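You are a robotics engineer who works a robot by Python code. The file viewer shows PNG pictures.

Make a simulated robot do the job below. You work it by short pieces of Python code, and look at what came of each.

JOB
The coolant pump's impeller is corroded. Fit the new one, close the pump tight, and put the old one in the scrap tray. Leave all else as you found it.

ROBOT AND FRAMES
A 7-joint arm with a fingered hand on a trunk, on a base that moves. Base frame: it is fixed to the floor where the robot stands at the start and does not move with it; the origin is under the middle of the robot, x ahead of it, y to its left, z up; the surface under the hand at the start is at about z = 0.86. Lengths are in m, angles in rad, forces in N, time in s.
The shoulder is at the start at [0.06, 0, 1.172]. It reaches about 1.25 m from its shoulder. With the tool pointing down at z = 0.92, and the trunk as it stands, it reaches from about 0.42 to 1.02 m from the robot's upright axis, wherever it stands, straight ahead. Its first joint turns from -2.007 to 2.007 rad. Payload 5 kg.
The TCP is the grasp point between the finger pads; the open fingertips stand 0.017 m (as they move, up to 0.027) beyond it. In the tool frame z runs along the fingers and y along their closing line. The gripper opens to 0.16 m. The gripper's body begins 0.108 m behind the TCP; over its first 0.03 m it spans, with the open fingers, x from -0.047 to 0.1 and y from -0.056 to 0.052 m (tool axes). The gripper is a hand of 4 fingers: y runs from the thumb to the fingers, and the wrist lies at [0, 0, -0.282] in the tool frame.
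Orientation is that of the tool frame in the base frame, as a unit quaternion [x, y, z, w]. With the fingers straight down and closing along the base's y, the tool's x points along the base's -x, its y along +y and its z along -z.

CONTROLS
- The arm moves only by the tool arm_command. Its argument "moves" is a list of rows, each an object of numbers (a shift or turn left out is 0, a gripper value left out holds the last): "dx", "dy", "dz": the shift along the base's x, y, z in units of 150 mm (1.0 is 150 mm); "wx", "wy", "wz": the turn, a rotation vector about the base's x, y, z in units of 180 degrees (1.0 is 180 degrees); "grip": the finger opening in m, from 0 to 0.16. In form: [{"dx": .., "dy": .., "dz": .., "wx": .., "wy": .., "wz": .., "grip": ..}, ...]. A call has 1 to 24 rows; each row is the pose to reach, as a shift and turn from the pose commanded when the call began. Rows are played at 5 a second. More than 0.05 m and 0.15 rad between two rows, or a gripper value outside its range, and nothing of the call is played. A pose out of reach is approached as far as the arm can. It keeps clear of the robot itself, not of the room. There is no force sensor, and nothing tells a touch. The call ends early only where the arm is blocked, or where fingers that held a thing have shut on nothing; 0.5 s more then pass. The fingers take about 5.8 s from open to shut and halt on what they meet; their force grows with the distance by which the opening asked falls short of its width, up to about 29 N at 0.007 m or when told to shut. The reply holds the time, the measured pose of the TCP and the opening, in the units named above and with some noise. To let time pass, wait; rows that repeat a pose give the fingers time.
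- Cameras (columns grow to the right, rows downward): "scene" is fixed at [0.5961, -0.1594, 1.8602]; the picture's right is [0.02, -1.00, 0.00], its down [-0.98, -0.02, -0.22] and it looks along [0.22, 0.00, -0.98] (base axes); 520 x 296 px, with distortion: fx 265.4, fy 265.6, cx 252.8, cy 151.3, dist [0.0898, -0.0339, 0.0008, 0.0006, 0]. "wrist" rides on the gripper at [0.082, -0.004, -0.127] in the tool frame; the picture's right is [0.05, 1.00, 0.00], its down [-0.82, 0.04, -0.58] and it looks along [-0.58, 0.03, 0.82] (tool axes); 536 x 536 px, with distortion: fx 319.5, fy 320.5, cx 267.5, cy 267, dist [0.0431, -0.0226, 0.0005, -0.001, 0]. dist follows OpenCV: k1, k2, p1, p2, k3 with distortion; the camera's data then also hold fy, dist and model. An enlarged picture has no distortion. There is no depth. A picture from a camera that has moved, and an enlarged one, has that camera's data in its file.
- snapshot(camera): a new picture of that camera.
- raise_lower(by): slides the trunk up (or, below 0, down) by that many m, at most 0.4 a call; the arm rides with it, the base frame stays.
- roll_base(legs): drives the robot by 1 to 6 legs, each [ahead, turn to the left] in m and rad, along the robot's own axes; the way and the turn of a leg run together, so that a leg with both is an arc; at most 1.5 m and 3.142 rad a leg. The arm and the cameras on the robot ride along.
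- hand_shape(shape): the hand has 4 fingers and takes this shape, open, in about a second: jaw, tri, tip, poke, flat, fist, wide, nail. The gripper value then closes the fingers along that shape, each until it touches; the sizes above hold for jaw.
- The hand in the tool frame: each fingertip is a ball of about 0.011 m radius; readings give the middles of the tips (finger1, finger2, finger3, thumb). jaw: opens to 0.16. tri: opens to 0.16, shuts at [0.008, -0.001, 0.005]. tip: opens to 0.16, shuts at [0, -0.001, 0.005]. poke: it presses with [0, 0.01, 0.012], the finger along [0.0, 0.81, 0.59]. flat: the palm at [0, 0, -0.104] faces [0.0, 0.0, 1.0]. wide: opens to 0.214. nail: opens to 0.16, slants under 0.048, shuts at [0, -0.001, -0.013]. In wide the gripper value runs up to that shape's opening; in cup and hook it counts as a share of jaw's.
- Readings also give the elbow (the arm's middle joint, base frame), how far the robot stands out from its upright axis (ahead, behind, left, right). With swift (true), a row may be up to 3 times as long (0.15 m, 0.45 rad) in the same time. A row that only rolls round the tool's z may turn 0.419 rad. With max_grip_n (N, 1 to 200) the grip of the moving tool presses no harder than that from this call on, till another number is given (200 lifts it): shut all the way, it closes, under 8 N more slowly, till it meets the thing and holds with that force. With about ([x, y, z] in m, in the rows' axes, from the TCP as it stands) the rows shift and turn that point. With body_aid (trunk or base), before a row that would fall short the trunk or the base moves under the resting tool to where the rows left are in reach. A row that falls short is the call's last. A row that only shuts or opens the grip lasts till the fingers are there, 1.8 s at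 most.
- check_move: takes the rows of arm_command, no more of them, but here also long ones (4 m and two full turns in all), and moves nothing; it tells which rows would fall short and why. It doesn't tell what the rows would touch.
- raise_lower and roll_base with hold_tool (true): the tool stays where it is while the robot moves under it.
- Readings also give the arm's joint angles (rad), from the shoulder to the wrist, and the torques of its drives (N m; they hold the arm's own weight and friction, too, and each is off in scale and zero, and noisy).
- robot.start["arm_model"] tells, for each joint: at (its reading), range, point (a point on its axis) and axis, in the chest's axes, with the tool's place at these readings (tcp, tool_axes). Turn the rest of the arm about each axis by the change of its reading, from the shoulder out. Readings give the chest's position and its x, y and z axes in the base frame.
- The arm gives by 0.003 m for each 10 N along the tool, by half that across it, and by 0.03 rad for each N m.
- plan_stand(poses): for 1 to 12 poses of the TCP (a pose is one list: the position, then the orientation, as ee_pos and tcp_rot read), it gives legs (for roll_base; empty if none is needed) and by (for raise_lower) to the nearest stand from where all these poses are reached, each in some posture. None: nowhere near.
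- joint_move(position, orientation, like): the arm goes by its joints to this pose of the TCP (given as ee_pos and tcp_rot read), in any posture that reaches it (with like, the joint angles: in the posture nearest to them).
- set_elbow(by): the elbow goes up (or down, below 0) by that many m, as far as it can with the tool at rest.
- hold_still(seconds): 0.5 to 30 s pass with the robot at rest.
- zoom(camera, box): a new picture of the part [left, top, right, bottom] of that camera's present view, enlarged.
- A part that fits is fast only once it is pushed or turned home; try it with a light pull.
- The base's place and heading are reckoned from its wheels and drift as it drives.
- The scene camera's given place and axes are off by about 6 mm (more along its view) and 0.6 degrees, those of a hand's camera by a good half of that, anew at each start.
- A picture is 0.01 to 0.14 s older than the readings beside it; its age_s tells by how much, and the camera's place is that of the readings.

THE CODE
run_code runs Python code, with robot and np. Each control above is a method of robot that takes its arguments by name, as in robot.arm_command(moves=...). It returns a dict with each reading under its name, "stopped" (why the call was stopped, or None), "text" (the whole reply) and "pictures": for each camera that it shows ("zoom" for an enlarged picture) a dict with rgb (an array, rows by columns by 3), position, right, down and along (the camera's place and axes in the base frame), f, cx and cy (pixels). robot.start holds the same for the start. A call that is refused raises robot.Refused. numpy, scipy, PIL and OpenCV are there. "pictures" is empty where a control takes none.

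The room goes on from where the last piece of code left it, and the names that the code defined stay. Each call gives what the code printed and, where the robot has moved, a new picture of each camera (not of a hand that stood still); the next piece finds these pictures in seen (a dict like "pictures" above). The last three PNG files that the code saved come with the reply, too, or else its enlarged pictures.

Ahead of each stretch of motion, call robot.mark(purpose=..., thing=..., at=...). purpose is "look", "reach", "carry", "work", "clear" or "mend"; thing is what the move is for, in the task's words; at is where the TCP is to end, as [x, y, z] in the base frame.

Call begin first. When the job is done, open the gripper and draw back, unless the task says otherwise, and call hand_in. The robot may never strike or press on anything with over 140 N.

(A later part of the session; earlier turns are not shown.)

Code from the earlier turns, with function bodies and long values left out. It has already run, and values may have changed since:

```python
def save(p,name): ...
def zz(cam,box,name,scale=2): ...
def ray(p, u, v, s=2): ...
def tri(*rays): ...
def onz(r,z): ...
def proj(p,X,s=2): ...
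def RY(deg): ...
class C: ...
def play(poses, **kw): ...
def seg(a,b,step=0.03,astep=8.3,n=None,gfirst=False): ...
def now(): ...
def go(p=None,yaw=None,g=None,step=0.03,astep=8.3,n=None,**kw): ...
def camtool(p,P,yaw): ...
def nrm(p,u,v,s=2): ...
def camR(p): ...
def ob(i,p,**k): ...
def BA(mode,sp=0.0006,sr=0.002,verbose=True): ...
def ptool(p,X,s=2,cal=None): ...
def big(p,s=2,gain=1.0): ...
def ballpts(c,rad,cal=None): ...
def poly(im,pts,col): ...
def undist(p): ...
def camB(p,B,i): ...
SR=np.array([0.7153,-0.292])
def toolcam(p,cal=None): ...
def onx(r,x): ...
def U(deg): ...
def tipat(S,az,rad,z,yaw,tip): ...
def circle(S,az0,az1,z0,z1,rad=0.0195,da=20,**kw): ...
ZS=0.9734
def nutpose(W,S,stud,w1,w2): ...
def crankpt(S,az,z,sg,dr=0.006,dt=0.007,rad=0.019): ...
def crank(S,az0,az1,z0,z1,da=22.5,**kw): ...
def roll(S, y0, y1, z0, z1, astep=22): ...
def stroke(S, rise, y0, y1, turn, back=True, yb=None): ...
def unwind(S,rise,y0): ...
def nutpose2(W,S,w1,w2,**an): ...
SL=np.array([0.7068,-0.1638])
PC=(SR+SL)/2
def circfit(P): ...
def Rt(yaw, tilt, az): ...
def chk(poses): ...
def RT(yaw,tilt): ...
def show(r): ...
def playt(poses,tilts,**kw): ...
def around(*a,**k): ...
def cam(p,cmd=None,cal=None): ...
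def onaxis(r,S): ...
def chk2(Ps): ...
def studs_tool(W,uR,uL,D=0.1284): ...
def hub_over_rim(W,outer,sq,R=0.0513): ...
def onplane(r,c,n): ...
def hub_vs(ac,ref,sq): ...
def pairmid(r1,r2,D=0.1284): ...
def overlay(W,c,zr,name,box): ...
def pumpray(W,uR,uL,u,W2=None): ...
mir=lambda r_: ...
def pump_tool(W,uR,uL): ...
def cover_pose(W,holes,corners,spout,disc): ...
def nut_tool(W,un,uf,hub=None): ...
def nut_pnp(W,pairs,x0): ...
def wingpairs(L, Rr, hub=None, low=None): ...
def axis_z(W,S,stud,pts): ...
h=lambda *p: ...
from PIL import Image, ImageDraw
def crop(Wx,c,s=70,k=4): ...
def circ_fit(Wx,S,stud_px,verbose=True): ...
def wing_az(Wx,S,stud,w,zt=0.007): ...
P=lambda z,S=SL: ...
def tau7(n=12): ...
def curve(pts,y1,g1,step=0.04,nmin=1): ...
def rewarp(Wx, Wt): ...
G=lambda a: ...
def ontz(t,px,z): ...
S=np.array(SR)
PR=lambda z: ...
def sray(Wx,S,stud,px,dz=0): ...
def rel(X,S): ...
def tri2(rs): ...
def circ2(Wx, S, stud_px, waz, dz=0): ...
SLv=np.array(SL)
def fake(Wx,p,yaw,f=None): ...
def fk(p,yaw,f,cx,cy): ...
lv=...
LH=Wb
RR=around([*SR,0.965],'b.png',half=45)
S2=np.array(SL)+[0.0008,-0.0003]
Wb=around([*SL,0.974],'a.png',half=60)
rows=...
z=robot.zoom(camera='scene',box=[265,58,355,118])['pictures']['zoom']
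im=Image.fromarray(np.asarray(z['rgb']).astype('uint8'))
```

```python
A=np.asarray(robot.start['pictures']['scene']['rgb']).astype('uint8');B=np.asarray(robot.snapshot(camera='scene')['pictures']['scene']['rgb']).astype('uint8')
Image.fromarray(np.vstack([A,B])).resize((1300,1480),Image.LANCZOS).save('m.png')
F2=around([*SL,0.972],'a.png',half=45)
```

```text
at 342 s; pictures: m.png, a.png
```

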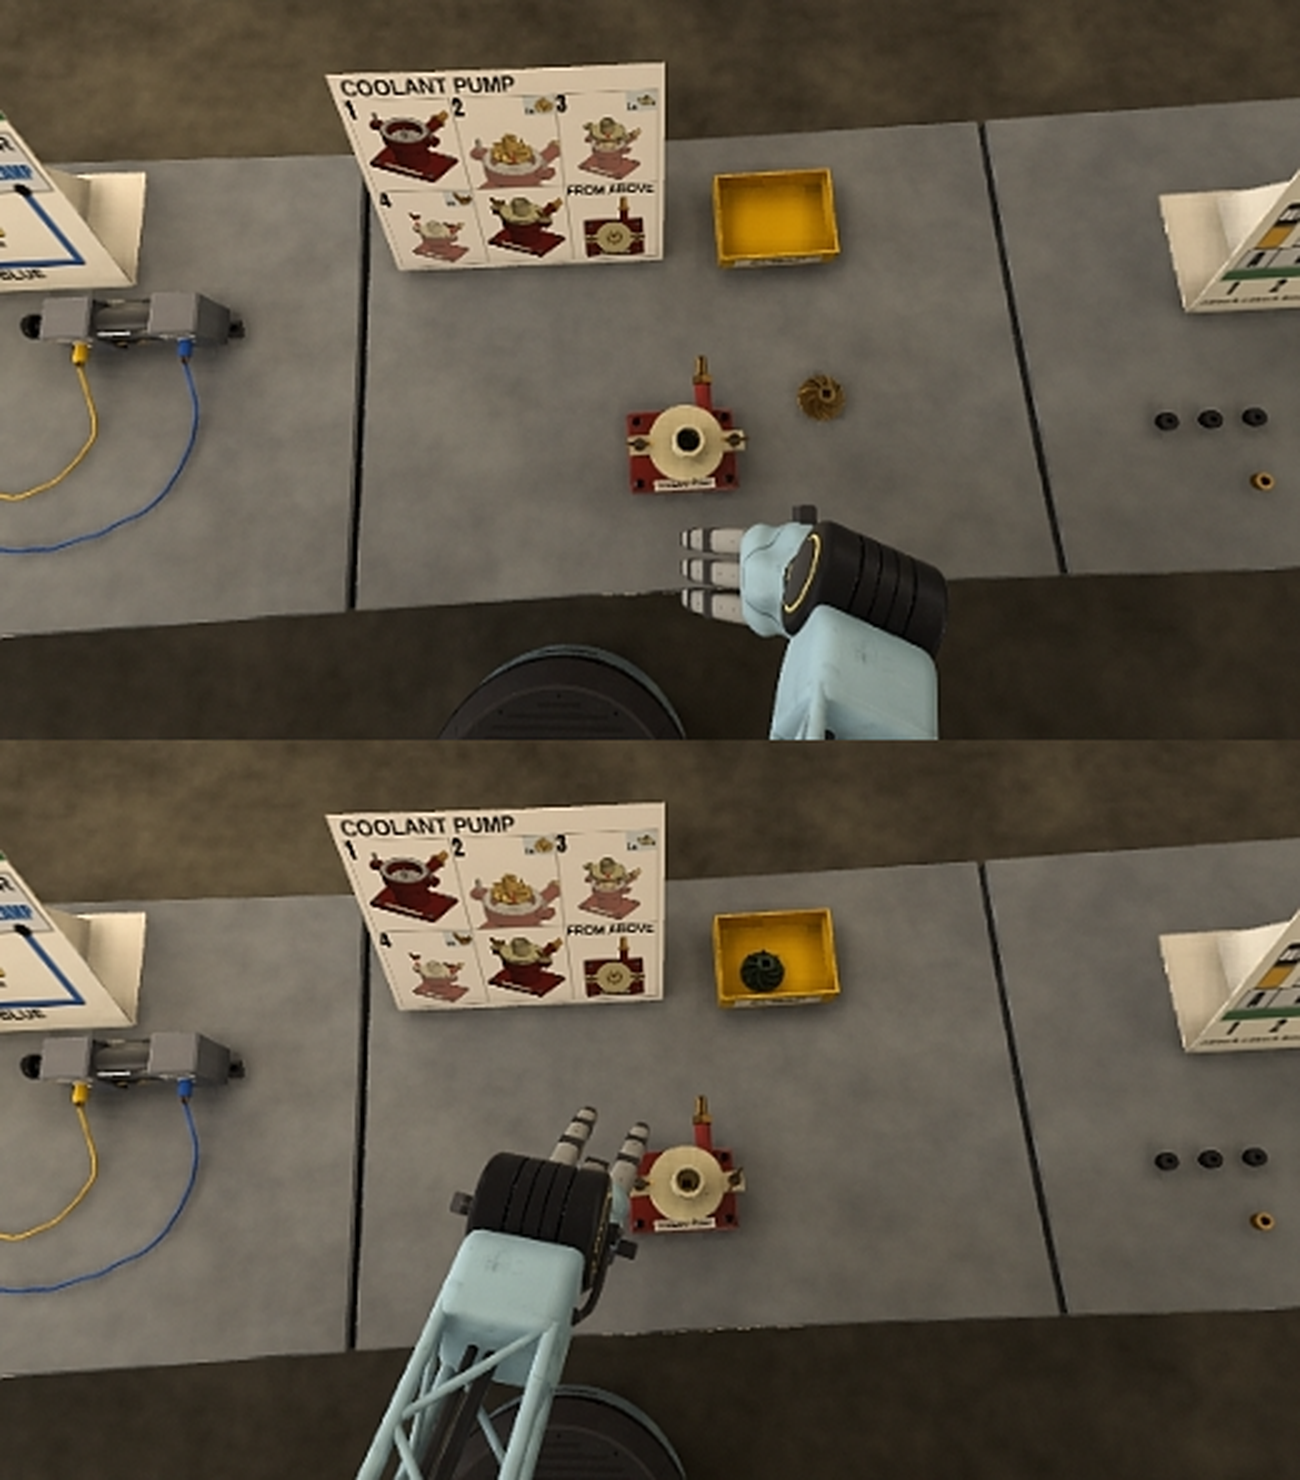

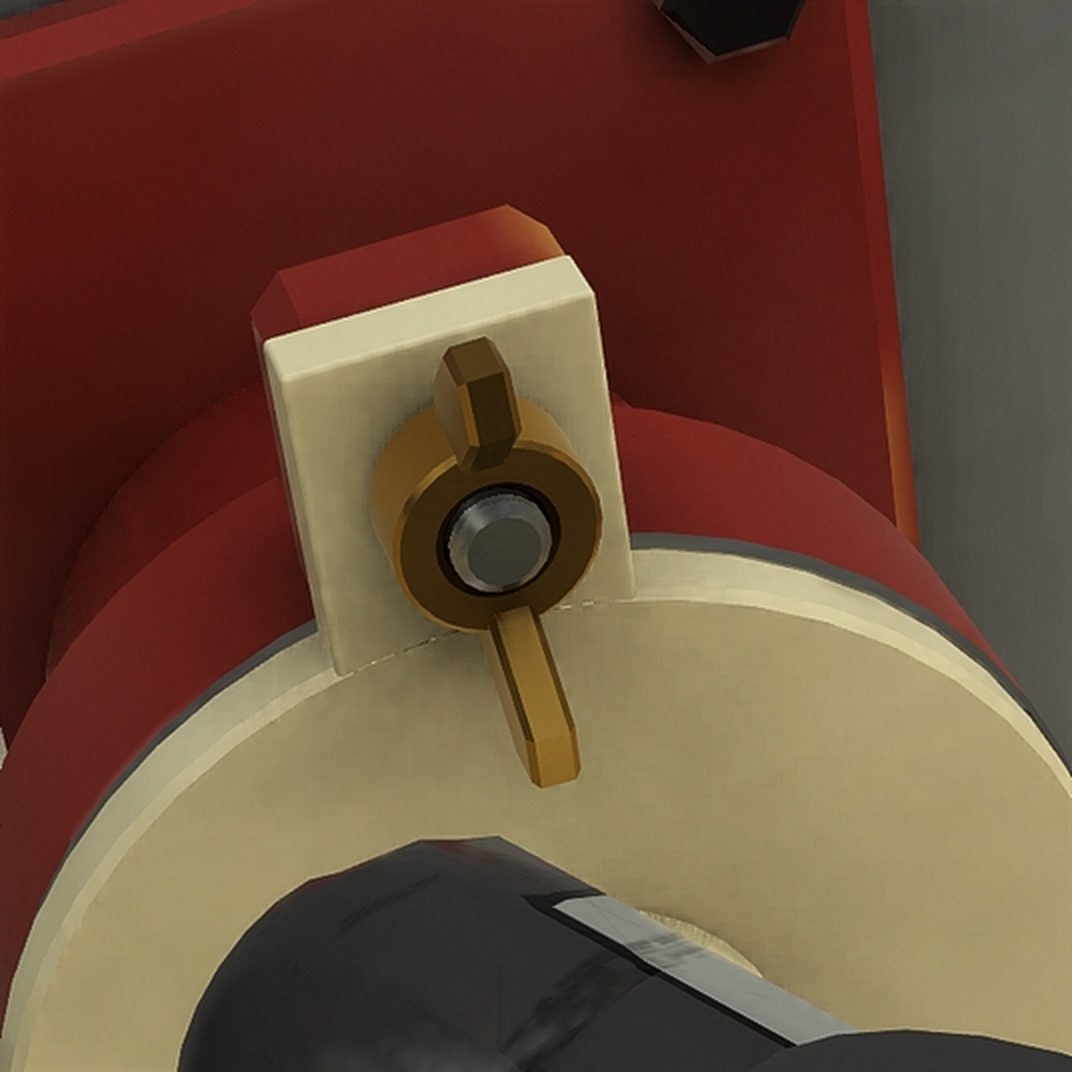

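Request:
hand_in()

```text
Handed in.
```

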